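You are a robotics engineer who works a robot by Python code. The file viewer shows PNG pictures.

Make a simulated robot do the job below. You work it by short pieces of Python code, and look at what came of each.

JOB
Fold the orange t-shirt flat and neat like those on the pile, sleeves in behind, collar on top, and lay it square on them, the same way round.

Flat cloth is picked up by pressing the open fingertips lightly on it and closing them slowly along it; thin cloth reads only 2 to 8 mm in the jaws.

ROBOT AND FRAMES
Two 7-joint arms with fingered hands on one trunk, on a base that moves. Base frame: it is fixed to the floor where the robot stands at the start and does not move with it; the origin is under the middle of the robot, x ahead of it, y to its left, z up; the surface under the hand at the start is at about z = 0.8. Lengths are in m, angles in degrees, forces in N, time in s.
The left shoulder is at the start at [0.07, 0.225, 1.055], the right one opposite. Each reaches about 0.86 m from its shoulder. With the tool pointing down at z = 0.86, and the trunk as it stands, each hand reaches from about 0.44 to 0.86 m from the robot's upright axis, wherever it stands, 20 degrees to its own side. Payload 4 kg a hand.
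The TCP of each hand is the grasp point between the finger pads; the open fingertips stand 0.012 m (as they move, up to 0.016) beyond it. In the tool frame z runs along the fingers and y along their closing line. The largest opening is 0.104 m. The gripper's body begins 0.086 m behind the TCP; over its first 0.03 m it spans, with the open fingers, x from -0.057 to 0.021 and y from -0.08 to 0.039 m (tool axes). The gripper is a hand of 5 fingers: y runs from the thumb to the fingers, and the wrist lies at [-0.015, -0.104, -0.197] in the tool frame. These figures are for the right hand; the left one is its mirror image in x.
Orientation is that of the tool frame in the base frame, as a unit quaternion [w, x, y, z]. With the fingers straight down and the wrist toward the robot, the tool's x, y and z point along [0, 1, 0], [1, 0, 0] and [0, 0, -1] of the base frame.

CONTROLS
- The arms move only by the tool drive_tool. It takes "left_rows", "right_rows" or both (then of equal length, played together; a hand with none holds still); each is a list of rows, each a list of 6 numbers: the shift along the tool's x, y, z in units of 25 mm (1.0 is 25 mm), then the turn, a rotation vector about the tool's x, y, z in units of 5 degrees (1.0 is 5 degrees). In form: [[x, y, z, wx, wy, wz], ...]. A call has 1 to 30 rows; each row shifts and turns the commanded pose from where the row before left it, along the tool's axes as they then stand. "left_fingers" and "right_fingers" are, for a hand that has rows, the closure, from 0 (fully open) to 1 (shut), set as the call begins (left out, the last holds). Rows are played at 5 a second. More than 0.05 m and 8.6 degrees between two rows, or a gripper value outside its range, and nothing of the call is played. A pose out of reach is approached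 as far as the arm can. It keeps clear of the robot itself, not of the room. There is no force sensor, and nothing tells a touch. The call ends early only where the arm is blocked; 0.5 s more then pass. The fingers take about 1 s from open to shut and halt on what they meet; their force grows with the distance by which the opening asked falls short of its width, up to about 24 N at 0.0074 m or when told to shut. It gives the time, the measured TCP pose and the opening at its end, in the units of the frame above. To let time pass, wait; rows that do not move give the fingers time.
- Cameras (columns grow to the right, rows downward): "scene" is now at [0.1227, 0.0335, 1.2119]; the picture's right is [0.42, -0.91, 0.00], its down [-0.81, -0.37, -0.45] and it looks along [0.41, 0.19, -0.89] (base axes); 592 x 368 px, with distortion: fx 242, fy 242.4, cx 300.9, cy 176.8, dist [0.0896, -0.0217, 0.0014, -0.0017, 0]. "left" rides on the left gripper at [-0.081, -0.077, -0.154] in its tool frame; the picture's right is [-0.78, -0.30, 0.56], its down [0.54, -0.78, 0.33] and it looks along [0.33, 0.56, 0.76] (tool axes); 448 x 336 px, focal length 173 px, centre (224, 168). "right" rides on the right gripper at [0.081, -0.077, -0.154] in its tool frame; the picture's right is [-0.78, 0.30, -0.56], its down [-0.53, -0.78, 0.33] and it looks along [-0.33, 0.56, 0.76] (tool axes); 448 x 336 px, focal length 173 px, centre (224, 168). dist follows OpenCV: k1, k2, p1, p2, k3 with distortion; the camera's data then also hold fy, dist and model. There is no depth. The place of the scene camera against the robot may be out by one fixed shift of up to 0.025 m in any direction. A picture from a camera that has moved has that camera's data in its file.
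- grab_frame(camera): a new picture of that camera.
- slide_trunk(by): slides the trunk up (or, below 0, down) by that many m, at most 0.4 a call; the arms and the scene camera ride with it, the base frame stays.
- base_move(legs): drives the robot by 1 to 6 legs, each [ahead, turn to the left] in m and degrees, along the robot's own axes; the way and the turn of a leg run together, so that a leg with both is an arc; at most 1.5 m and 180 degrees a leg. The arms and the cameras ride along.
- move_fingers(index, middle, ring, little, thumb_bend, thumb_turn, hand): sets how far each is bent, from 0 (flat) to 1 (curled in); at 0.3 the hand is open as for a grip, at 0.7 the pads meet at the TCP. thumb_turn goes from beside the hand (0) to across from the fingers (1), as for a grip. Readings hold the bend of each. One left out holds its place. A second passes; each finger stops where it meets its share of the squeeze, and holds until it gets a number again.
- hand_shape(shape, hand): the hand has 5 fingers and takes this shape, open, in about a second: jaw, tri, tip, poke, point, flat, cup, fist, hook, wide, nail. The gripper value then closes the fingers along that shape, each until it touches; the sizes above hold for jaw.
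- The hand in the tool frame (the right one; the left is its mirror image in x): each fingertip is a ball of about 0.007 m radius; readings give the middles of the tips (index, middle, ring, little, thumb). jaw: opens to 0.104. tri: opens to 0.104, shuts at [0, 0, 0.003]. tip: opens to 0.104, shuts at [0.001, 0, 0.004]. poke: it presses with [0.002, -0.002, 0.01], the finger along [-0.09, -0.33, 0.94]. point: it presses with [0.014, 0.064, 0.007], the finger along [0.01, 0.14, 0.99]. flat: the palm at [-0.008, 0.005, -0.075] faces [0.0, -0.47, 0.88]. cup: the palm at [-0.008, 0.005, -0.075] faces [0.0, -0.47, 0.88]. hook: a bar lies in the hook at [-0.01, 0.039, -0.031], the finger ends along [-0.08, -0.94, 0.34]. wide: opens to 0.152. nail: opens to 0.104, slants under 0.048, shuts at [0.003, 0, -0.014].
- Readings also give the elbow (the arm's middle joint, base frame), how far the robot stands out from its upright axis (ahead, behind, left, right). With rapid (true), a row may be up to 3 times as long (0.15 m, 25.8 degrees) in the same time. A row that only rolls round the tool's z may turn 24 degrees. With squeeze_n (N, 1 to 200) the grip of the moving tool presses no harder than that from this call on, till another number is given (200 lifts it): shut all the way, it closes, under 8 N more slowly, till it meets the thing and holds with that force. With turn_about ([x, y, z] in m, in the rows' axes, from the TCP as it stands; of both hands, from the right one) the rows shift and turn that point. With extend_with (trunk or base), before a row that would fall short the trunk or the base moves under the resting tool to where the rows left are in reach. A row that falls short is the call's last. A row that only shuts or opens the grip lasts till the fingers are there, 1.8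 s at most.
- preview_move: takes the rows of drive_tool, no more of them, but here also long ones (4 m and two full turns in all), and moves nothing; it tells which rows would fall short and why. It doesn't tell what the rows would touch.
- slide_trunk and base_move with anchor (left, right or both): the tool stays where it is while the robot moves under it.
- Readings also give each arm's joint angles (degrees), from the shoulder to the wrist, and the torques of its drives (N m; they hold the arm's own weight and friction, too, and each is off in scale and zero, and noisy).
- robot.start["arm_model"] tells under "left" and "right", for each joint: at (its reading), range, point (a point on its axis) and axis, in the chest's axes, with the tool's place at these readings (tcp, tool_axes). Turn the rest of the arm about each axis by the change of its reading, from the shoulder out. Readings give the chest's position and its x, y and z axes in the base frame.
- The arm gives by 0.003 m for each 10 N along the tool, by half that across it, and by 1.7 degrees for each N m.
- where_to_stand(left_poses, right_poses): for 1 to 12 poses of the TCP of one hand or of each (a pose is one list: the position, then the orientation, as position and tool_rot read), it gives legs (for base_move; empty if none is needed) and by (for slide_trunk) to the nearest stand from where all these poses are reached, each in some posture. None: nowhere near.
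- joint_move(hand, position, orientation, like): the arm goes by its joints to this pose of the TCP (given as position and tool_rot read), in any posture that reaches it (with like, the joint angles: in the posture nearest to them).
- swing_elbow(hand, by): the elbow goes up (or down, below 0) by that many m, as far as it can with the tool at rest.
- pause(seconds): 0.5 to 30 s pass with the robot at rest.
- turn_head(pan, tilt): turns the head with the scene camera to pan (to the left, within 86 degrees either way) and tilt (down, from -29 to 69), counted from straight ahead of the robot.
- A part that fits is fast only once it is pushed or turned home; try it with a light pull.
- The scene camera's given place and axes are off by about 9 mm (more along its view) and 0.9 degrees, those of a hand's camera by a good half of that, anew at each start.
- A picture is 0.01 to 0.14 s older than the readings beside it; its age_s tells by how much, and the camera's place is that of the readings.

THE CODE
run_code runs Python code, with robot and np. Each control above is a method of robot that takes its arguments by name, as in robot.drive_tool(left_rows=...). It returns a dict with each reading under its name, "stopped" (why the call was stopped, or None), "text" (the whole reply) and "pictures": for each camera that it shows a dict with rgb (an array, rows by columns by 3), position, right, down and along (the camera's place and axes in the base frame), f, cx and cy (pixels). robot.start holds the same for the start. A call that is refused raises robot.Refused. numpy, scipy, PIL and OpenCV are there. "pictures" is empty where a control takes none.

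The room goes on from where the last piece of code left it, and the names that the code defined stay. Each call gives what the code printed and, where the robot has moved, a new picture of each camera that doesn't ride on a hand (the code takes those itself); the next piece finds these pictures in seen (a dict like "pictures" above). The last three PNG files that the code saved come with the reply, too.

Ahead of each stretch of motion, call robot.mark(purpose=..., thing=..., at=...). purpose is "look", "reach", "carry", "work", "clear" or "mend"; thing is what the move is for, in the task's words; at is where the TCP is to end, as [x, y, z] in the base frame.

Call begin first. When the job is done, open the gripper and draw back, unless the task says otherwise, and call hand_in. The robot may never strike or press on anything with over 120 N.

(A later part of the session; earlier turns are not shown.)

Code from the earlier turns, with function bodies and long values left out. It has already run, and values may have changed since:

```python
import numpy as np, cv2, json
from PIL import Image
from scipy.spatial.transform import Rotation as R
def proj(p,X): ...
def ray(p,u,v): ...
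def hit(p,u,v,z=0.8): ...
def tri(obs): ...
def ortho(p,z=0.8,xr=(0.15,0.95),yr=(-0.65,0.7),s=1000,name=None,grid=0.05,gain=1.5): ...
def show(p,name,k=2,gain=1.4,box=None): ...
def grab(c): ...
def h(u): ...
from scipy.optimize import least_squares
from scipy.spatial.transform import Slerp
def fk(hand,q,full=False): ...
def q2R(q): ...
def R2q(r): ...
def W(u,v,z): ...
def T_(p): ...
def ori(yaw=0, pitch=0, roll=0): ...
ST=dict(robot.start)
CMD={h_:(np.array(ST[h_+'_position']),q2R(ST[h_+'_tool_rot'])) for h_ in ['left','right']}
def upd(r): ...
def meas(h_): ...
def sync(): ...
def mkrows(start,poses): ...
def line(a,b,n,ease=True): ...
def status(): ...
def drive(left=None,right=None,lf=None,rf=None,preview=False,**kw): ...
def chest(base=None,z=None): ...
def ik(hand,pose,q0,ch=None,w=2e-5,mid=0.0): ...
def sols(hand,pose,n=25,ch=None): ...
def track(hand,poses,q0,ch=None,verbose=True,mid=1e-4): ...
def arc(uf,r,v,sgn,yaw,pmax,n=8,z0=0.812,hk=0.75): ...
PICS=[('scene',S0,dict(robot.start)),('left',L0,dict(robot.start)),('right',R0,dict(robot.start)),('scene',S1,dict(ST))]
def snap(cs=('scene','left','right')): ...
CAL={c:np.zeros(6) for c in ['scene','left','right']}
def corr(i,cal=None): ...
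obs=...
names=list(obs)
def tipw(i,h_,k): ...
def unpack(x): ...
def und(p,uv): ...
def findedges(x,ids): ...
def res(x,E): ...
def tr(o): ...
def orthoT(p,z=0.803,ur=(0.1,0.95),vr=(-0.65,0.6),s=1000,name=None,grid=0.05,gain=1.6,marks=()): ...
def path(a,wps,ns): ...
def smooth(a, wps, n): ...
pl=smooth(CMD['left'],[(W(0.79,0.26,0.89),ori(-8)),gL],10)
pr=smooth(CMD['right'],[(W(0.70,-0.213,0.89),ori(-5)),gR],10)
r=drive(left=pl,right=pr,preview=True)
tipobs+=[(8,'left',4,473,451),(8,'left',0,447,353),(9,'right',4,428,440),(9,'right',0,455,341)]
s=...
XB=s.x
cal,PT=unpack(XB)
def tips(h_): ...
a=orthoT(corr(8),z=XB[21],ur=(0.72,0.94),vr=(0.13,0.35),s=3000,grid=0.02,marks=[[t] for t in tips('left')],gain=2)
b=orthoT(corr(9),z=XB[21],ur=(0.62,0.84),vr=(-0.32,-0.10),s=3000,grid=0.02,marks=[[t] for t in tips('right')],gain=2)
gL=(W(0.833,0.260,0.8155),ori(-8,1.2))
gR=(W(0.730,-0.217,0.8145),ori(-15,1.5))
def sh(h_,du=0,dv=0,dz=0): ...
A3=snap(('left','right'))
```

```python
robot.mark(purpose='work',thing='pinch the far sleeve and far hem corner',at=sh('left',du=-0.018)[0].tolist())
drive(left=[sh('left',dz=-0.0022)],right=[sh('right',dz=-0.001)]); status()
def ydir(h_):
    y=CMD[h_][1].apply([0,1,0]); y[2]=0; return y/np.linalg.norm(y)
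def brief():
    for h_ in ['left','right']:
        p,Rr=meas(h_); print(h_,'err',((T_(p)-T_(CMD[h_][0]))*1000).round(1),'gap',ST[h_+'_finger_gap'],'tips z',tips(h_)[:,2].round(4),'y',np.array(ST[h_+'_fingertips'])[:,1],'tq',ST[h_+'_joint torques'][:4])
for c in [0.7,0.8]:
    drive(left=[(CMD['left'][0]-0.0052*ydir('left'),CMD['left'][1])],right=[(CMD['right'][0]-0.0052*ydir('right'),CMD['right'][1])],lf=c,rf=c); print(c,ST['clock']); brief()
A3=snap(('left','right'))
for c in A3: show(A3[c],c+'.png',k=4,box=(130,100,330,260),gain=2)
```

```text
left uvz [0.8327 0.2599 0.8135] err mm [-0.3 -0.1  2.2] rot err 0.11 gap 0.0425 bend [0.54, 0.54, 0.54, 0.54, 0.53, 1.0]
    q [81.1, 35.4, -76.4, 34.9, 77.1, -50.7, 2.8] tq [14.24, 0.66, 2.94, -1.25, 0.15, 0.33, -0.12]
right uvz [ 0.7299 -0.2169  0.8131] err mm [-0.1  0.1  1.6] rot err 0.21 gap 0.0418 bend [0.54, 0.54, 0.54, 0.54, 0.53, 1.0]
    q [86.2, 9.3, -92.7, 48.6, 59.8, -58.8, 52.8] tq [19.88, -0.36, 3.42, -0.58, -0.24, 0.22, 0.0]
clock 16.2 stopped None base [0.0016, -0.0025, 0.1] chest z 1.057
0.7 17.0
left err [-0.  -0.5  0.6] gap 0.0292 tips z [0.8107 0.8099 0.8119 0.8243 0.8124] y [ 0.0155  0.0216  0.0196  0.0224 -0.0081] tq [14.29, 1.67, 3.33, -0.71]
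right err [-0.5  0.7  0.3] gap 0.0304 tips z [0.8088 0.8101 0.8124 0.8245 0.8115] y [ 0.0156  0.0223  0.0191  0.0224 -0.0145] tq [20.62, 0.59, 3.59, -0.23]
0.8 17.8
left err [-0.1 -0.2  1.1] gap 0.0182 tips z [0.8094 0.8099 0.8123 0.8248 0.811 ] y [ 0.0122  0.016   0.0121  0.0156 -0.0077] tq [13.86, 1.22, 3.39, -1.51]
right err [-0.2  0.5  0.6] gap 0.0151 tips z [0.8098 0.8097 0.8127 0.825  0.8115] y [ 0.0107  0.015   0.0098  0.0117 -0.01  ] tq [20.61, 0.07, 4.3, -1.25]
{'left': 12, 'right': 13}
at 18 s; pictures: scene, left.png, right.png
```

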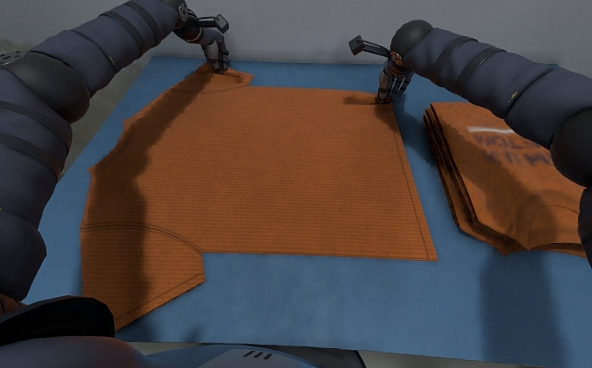

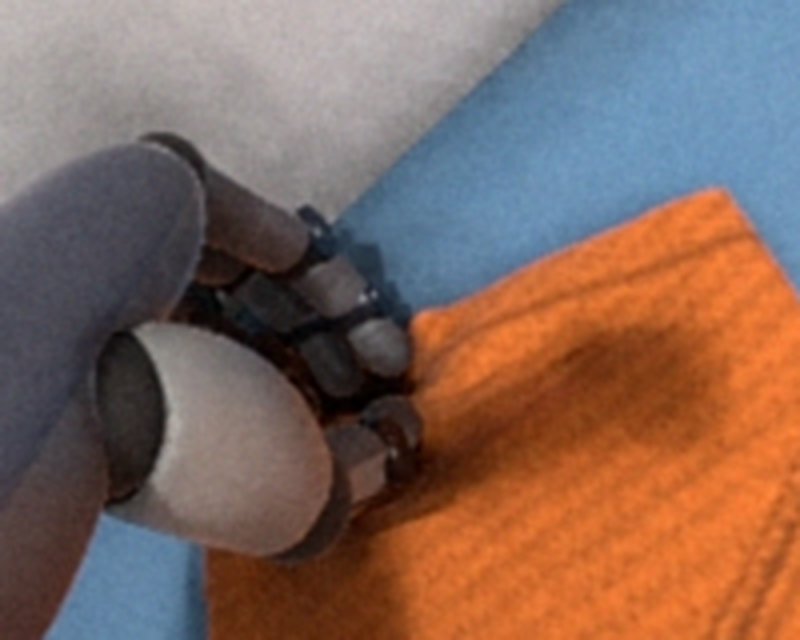

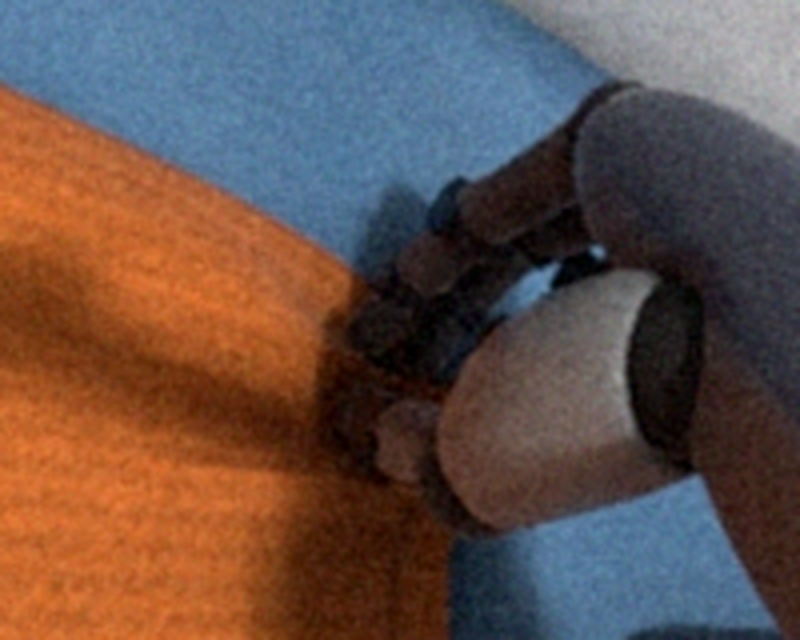

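```python
drive(left=[sh('left',du=-0.002)],right=[sh('right',du=-0.003)],lf=1,rf=1); brief()
robot.mark(purpose='work',thing='fold the far side of the orange t-shirt in',at=W(0.79,0.26,0.87).tolist())
drive(left=line(CMD['left'],sh('left',du=-0.022,dz=0.045),4),right=line(CMD['right'],sh('right',du=-0.012,dz=0.028),4)); brief()
A3=snap()
for c in ['left','right']: show(A3[c],c+'.png',k=2.5,gain=1.8)
orthoT(corr(A3['scene']['id']),z=0.8045,name='a.png')
```

```text
left err [-0.1 -0.3  1.1] gap 0.0106 tips z [0.8091 0.8111 0.8121 0.825  0.8129] y [ 0.0112  0.01    0.0086  0.0109 -0.0012] tq [13.74, 1.61, 3.7, -1.59]
right err [-0.2  0.1  0.2] gap 0.0088 tips z [0.8097 0.8098 0.8121 0.8242 0.8131] y [ 0.0091  0.0078  0.0072  0.0089 -0.0047] tq [20.62, 1.12, 4.06, -0.8]
left err [-0.2  0.2 -0.3] gap 0.0011 tips z [0.8522 0.8541 0.8561 0.8687 0.858 ] y [0.0077 0.0047 0.0038 0.0046 0.005 ] tq [14.89, 0.67, 5.9, -1.77]
right err [-0.1  0.1  0. ] gap 0.0004 tips z [0.8346 0.8359 0.839  0.8522 0.8396] y [0.0052 0.0093 0.0021 0.0037 0.    ] tq [21.44, -0.02, 5.21, -1.18]
{'scene': 14, 'left': 15, 'right': 16}
at 21 s; pictures: scene, left.png, right.png, a.png
```

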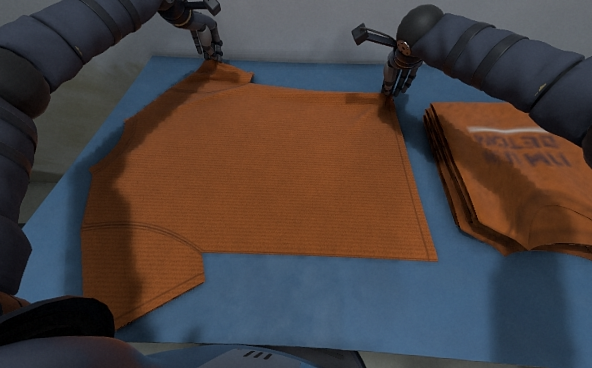

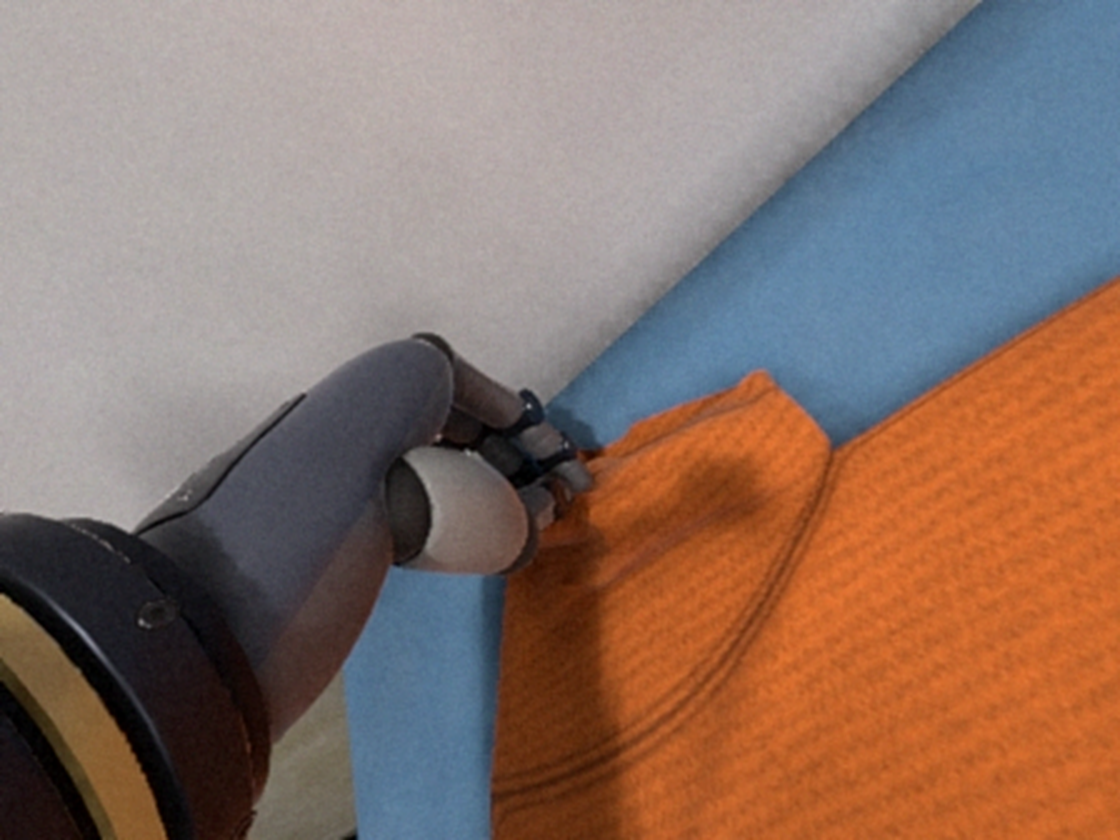

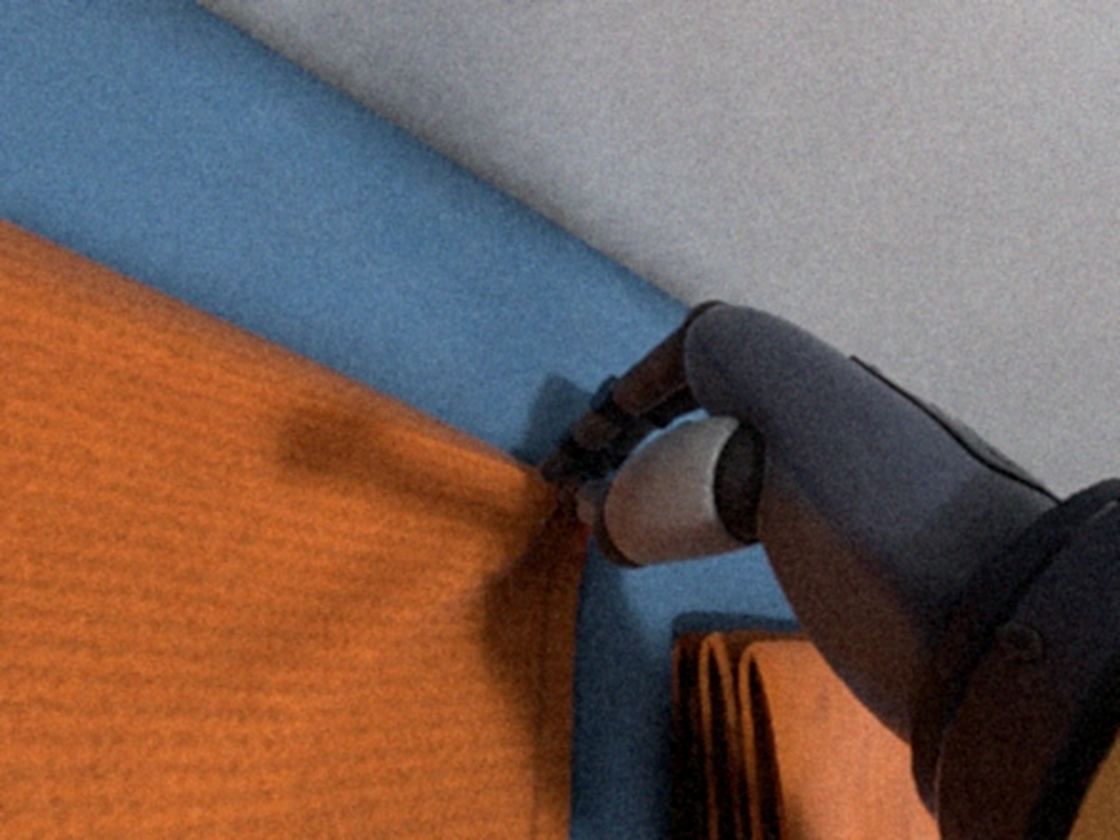

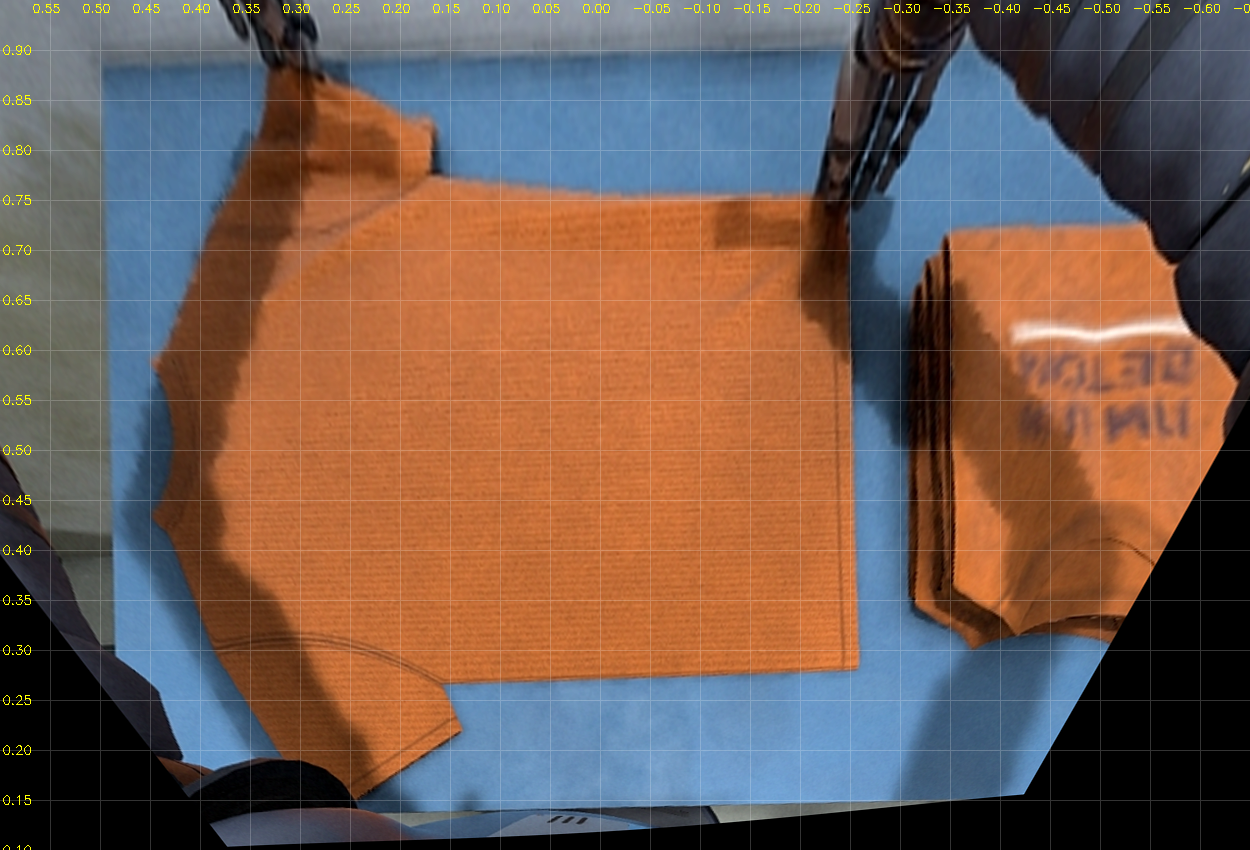

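```python
print(T_(CMD['left'][0]),T_(CMD['right'][0]))
pl=smooth(CMD['left'],[(W(0.74,0.262,0.915),ori(-6,4)),(W(0.66,0.262,0.945),ori(-4,8)),(W(0.60,0.262,0.94),ori(-3,10))],12)
pr=smooth(CMD['right'],[(W(0.685,-0.217,0.855),ori(-12,6)),(W(0.662,-0.218,0.862),ori(-8,12)),(W(0.645,-0.219,0.86),ori(-6,16))],12)
r=drive(left=pl,right=pr,preview=True)
if 'short' not in r['text']:
    robot.mark(purpose='work',thing='fold the far side of the orange t-shirt in',at=pl[-1][0].tolist())
    drive(left=pl,right=pr); status()
    A3=snap()
    for c in ['scene','left','right']: show(A3[c],c+'.png',k=2.2,gain=1.8)
```

```text
[0.79870121 0.2614474  0.8563    ] [ 0.70495437 -0.21430828  0.8395    ]
every row is in reach
left fingertips at the last pose, as now bent (base frame): [[0.547, 0.368, 0.937], [0.541, 0.386, 0.939], [0.536, 0.402, 0.94], [0.534, 0.418, 0.953], [0.542, 0.375, 0.943]]
right fingertips at the last pose, as now bent (base frame): [[0.682, -0.084, 0.858], [0.687, -0.098, 0.858], [0.68, -0.115, 0.859], [0.679, -0.13, 0.872], [0.675, -0.092, 0.861]]
left uvz [0.5997 0.2623 0.9395] err mm [-0.3  0.3 -0.5] rot err 0.33 gap 0.0005 bend [0.7, 0.71, 0.71, 0.71, 0.78, 1.0]
    q [90.0, 79.6, -78.5, 118.0, 60.3, -68.2, 51.1] tq [6.94, 0.37, 6.87, -2.5, -0.37, 0.7, -0.03]
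right uvz [ 0.6446 -0.2189  0.8594] err mm [-0.4  0.1 -0.6] rot err 0.33 gap 0.0 bend [0.7, 0.68, 0.71, 0.72, 0.72, 1.0]
    q [91.5, 31.5, -97.9, 93.8, 40.1, -59.4, 74.9] tq [19.14, -0.03, 6.66, -1.04, -0.7, 0.12, 0.0]
clock 24.1 stopped None base [0.0016, -0.0025, 0.1] chest z 1.055
{'scene': 17, 'left': 18, 'right': 19}
at 24 s; pictures: scene, scene.png, left.png, right.png
```

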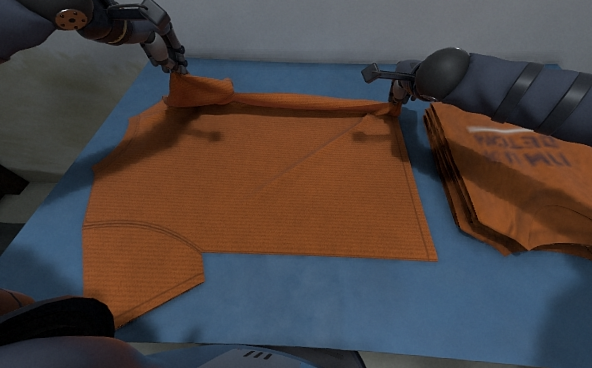

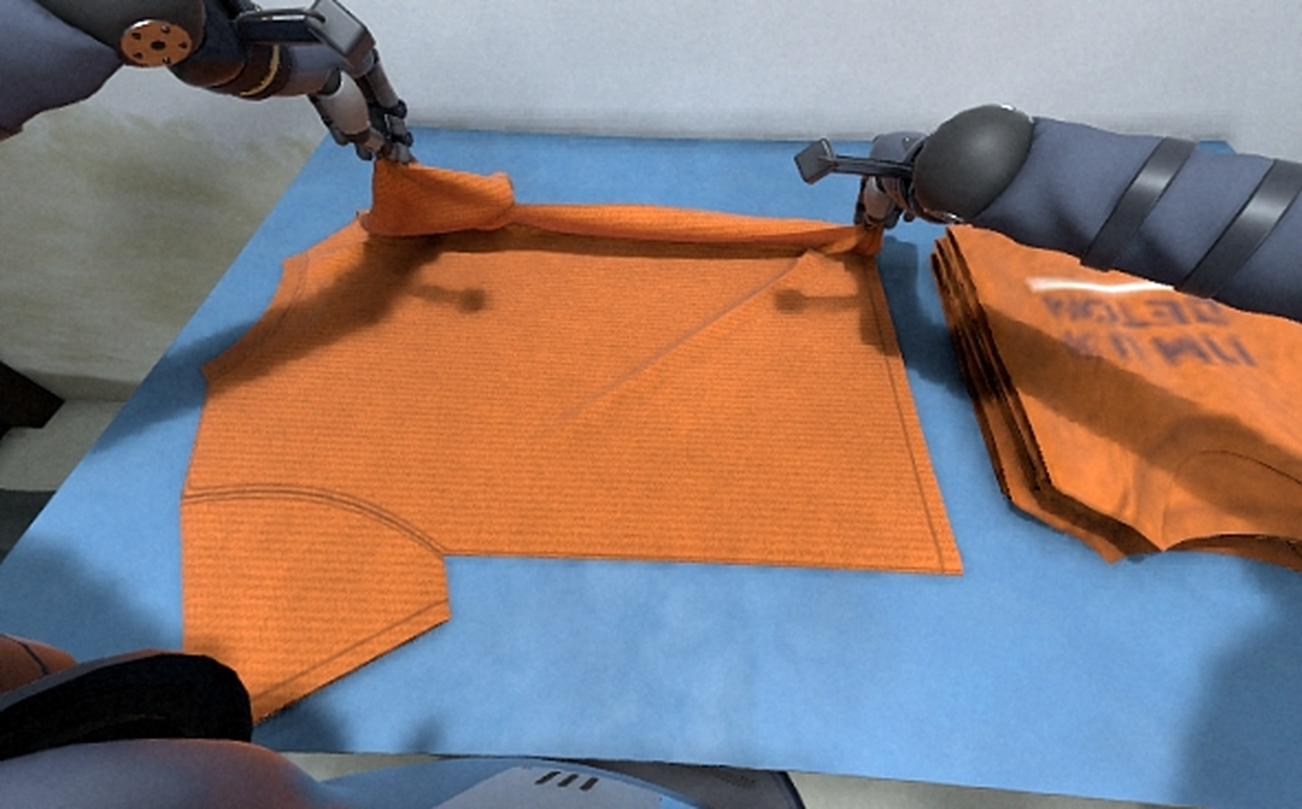

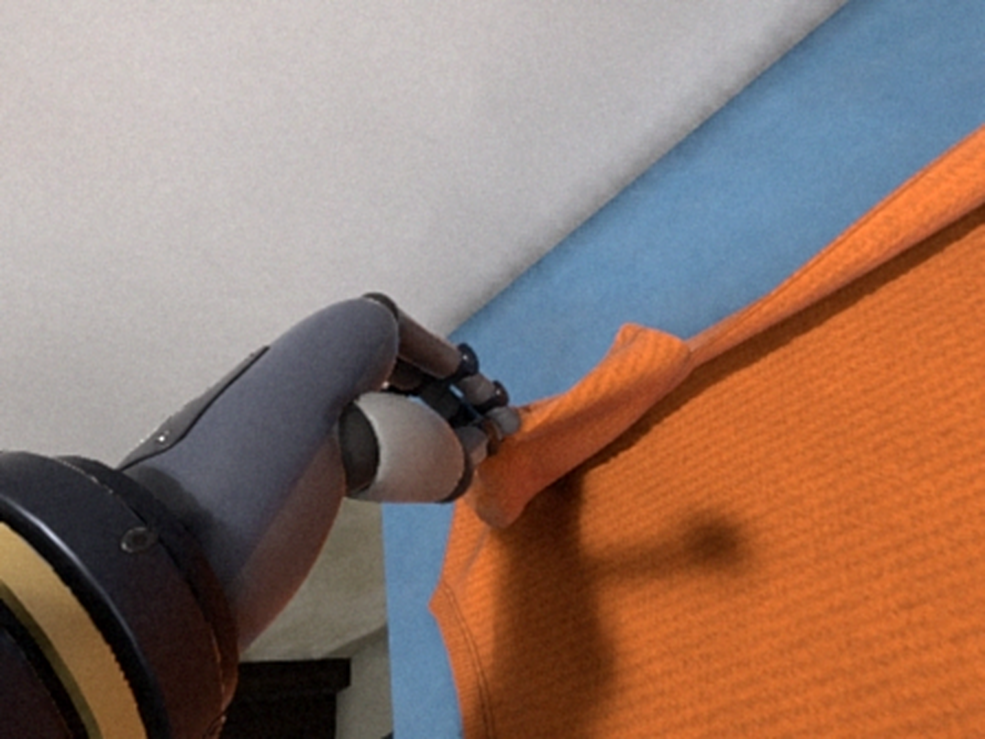

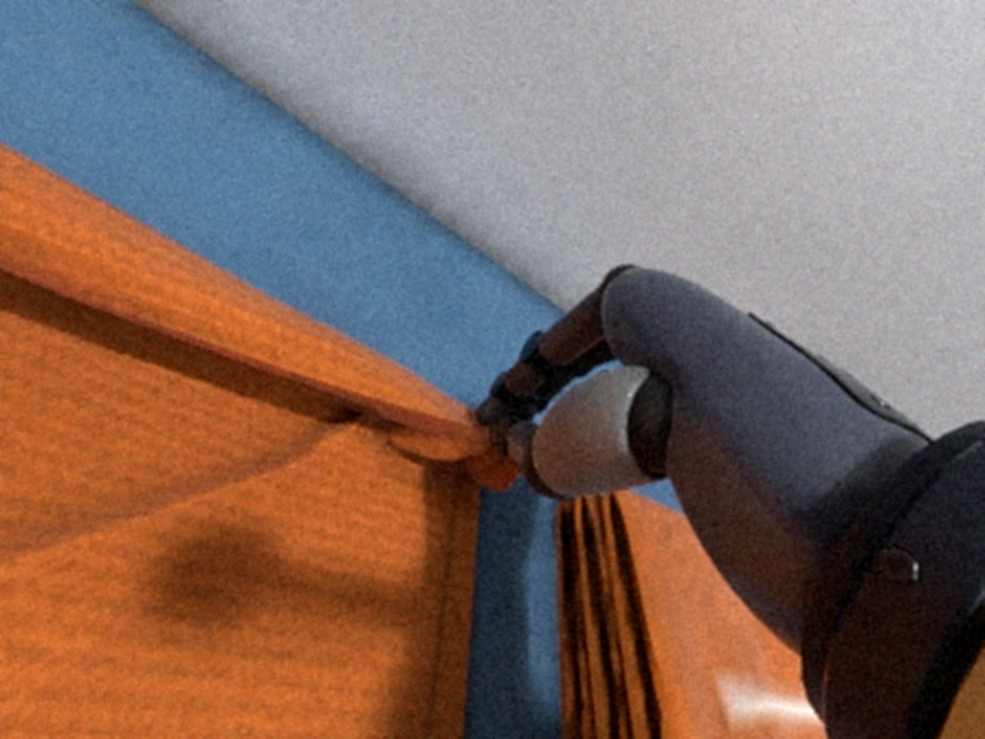

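```python
show(A3['scene'],'a.png',k=5,box=(150,50,430,150),gain=1.9)
show(A3['right'],'b.png',k=7,box=(130,140,280,260),gain=2.2)
orthoT(corr(17),z=0.8045,name='c.png')
```

```text
at 24 s; pictures: a.png, b.png, c.png
```

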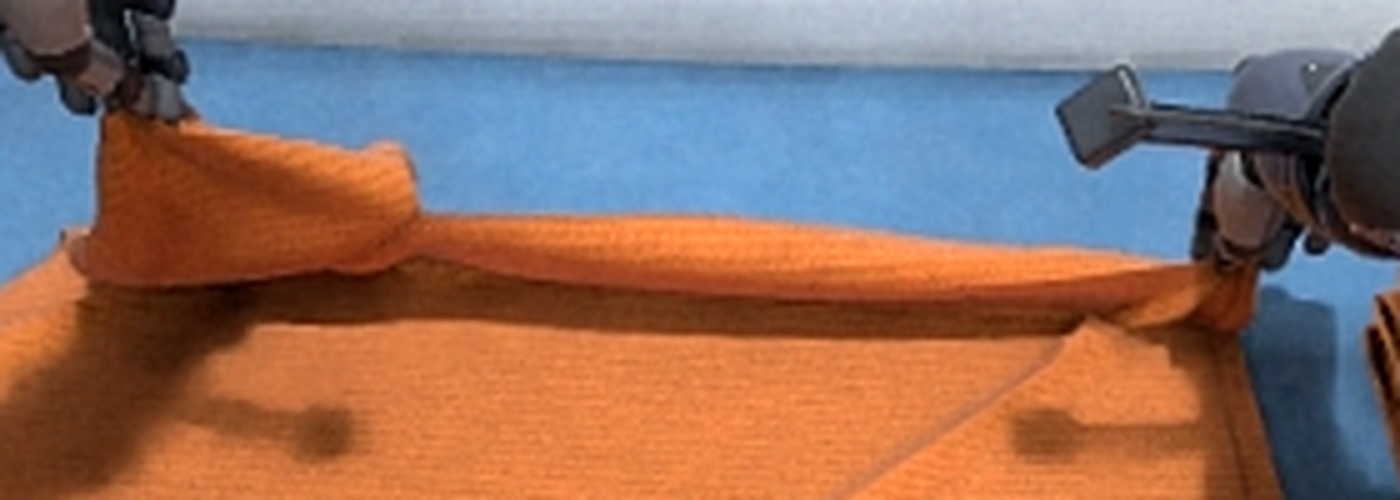

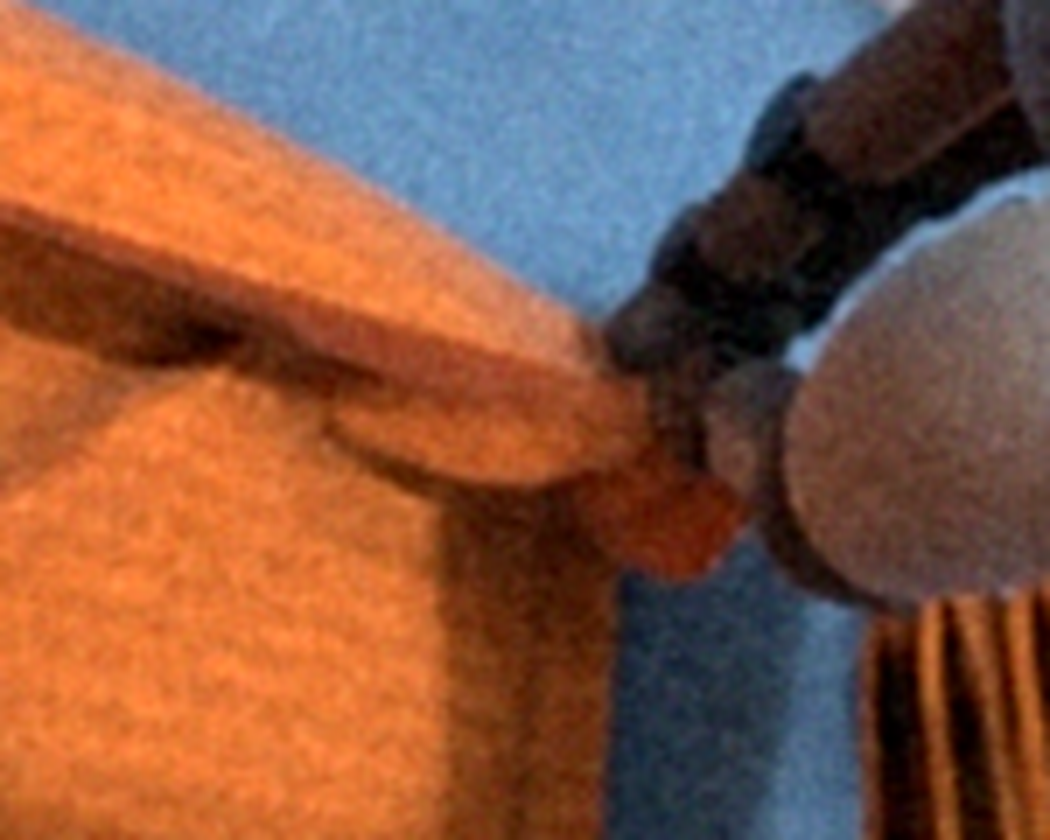

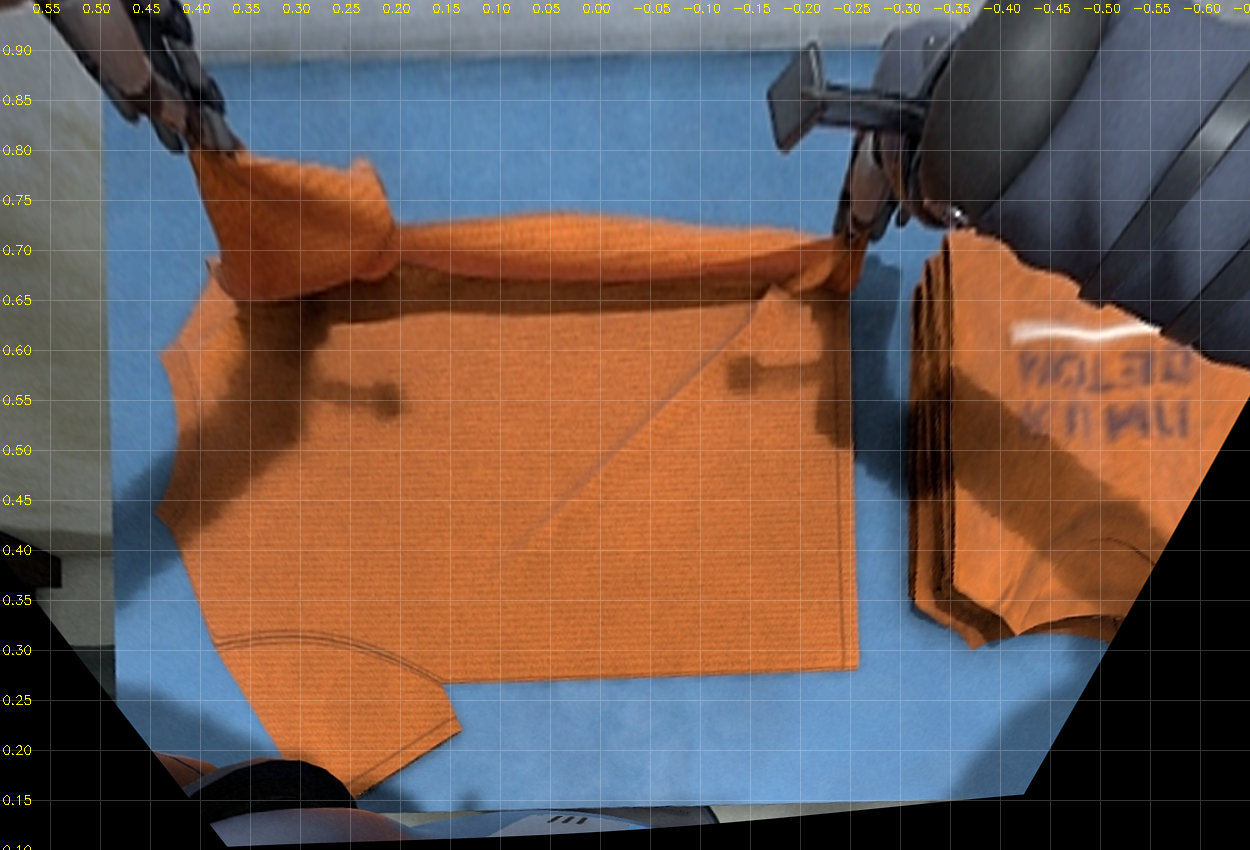

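```python
pl=smooth(CMD['left'],[(W(0.54,0.263,0.905),ori(-4,11)),(W(0.485,0.264,0.85),ori(-6,10))],9)
pr=smooth(CMD['right'],[(W(0.618,-0.221,0.852),ori(-4,22)),(W(0.597,-0.222,0.838),ori(-3,28))],9)
r=drive(left=pl,right=pr,preview=True)
if 'short' not in r['text']:
    robot.mark(purpose='work',thing='fold the far side of the orange t-shirt in',at=pl[-1][0].tolist())
    drive(left=pl,right=pr); status()
    A3=snap()
    show(A3['scene'],'a.png',k=3.5,box=(60,50,450,250),gain=1.9)
    Image.fromarray(np.hstack([np.clip(A3[c]['rgb']*1.9,0,255).astype(np.uint8) for c in ['left','right']])).resize((1568,588),Image.LANCZOS).save('b.png')
    orthoT(corr(A3['scene']['id']),z=0.8045,name='c.png')
```

```text
every row is in reach
left fingertips at the last pose, as now bent (base frame): [[0.432, 0.347, 0.847], [0.428, 0.366, 0.848], [0.424, 0.381, 0.85], [0.422, 0.397, 0.862], [0.43, 0.355, 0.853]]
right fingertips at the last pose, as now bent (base frame): [[0.635, -0.096, 0.837], [0.64, -0.11, 0.838], [0.634, -0.127, 0.837], [0.632, -0.143, 0.85], [0.629, -0.106, 0.839]]
left uvz [0.4856 0.2637 0.8502] err mm [ 0.6 -0.3  0.2] rot err 0.34 gap 0.0005 bend [0.7, 0.71, 0.71, 0.71, 0.78, 1.0]
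    q [78.1, 97.1, -86.0, 140.5, 43.4, -56.6, 64.4] tq [3.07, 2.62, 5.42, -1.66, -0.31, 0.24, -0.06]
right uvz [ 0.5967 -0.2214  0.8376] err mm [-0.3  0.6 -0.4] rot err 0.34 gap 0.0 bend [0.7, 0.68, 0.71, 0.72, 0.72, 1.0]
    q [83.2, 40.5, -98.5, 110.6, 13.7, -61.4, 88.3] tq [17.2, 1.18, 6.57, -0.28, -0.84, -0.07, 0.0]
clock 27.1 stopped None base [0.0016, -0.0025, 0.1] chest z 1.055
{'scene': 20, 'left': 21, 'right': 22}
at 28 s; pictures: scene, a.png, b.png, c.png
```

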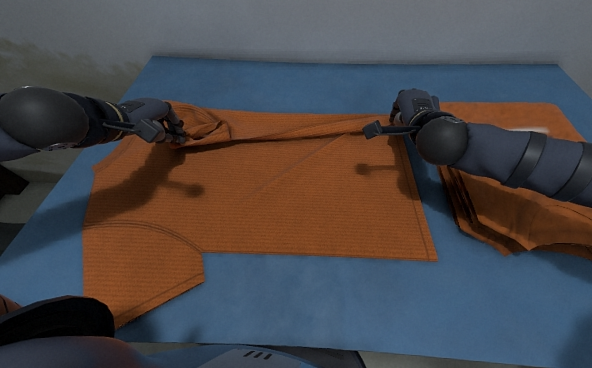

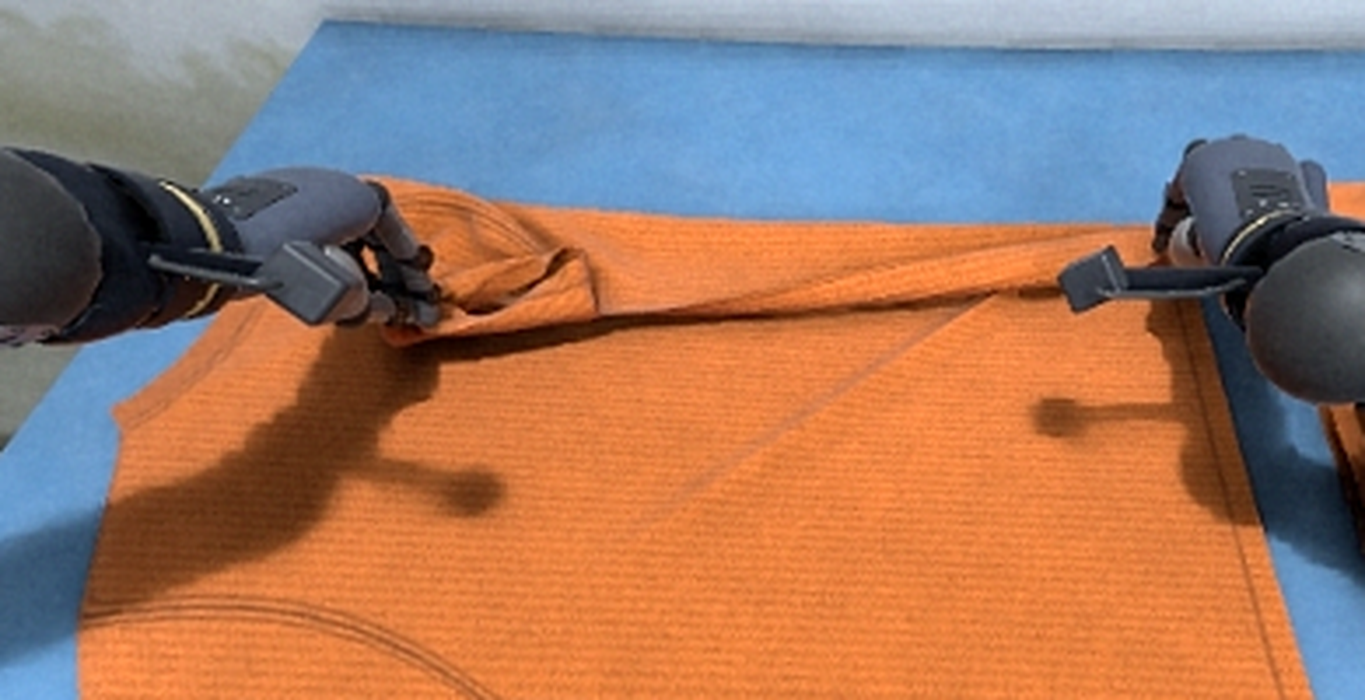

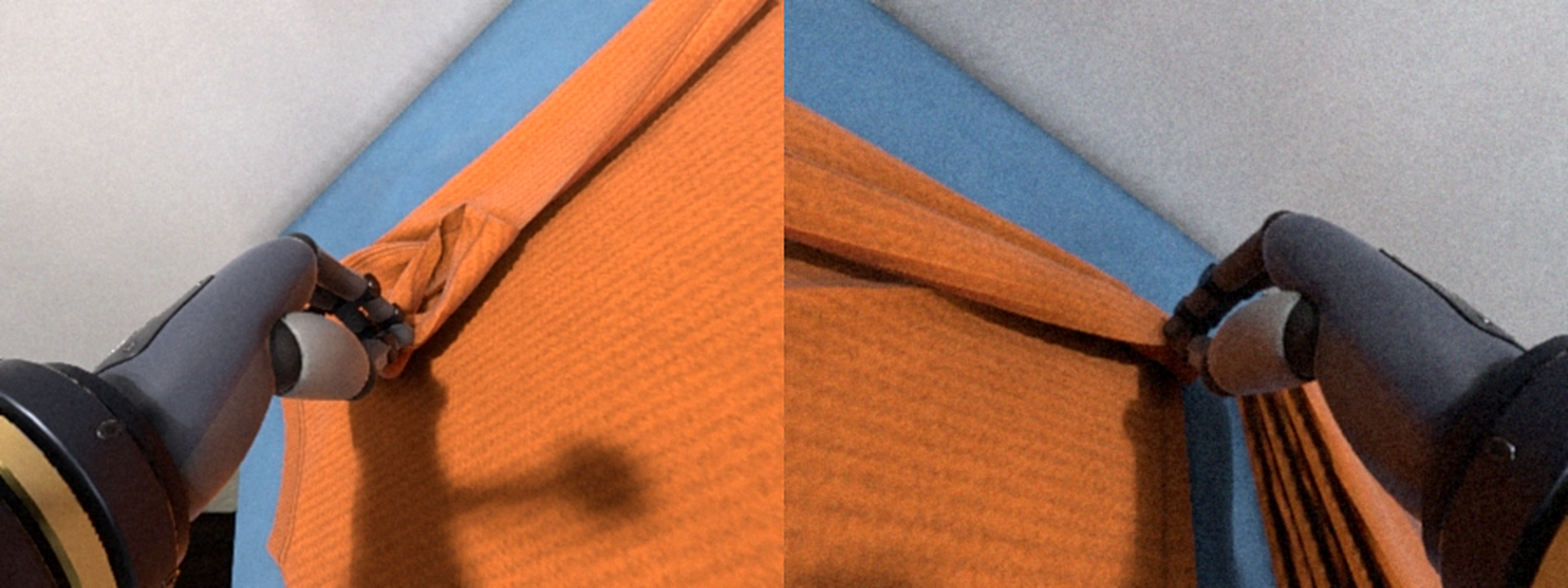

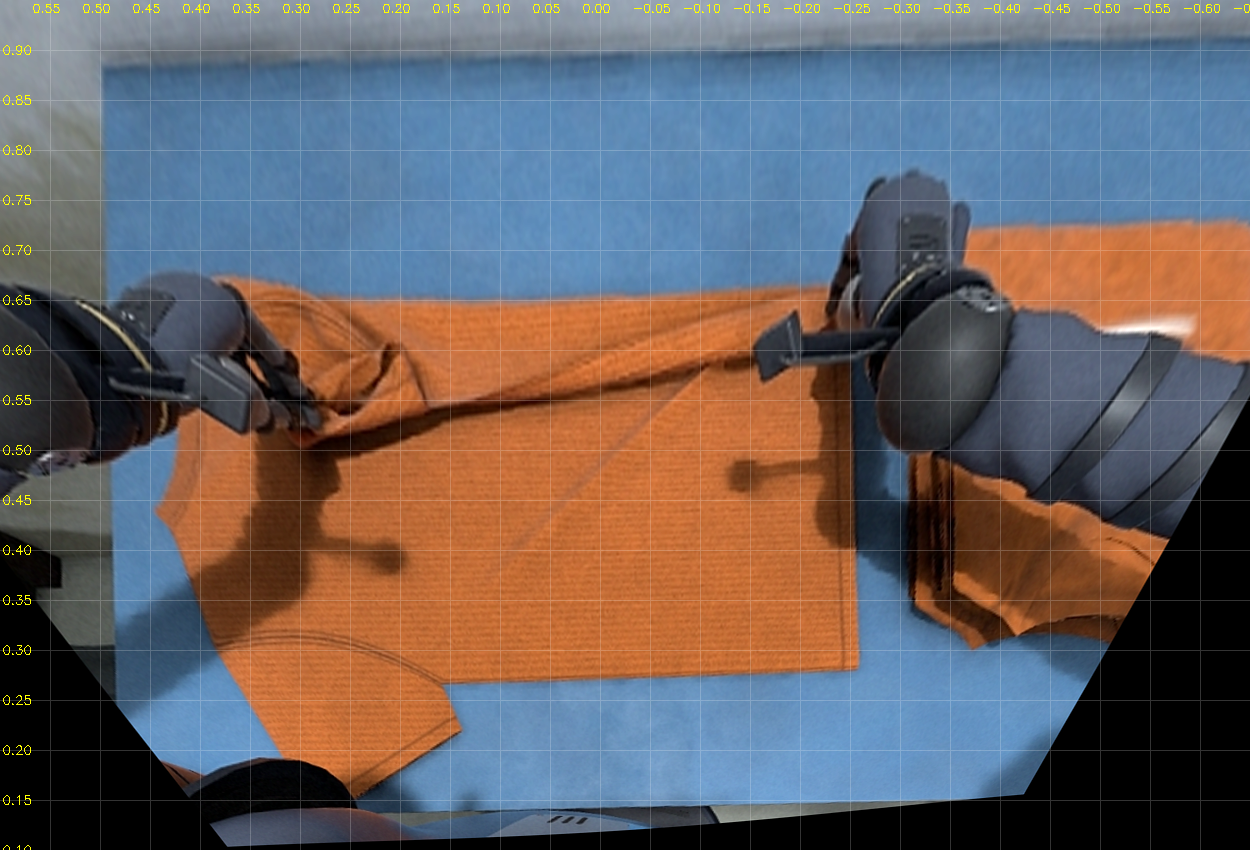

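```python
pl=line(CMD['left'],(W(0.470,0.258,0.832),ori(-14,5)),4); pr=line(CMD['right'],(W(0.592,-0.222,0.835),ori(-3,26)),4)
r=drive(left=pl,right=pr,preview=True)
if 'short' not in r['text']:
    drive(left=pl,right=pr)
    robot.mark(purpose='clear',thing='far side of the orange t-shirt',at=pl[-1][0].tolist())
    drive(left=[sh('left',dz=0.001),sh('left',dz=0.002),sh('left',dz=0.002)],right=[sh('right',dz=0.001),sh('right',dz=0.002),sh('right',dz=0.002)],lf=0.55,rf=0.55); status()
def look3(box=(60,50,450,250),k=3.5,z=0.8045,**kw):
    A=snap()
    show(A['scene'],'a.png',k=k,box=box,gain=1.9)
    Image.fromarray(np.hstack([np.clip(A[c]['rgb']*1.9,0,255).astype(np.uint8) for c in ['left','right']])).resize((1568,588),Image.LANCZOS).save('b.png')
    orthoT(corr(A['scene']['id']),z=z,name='c.png',**kw); return A
A3=look3()
```

```text
every row is in reach
left fingertips at the last pose, as now bent (base frame): [[0.417, 0.337, 0.828], [0.416, 0.356, 0.829], [0.415, 0.372, 0.832], [0.416, 0.388, 0.844], [0.416, 0.345, 0.834]]
right fingertips at the last pose, as now bent (base frame): [[0.629, -0.097, 0.833], [0.635, -0.111, 0.834], [0.629, -0.129, 0.834], [0.627, -0.144, 0.847], [0.624, -0.107, 0.836]]
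left uvz [0.4704 0.2579 0.8335] err mm [ 0.4 -0.1 -0.5] rot err 0.15 gap 0.0443 bend [0.52, 0.52, 0.52, 0.52, 0.53, 1.0]
    q [76.4, 97.6, -85.6, 138.9, 52.0, -52.3, 52.1] tq [3.25, 2.47, 5.54, -1.56, -0.29, 0.62, -0.02]
right uvz [ 0.592  -0.2225  0.8366] err mm [-0.  -0.5 -0.4] rot err 0.2 gap 0.0455 bend [0.52, 0.52, 0.52, 0.53, 0.54, 1.0]
    q [83.9, 40.7, -98.4, 111.0, 16.4, -61.6, 86.9] tq [16.68, 0.4, 6.35, 0.48, -0.92, 0.02, 0.06]
clock 29.9 stopped None base [0.0016, -0.0025, 0.1] chest z 1.055
{'scene': 23, 'left': 24, 'right': 25}
at 30 s; pictures: scene, a.png, b.png, c.png
```

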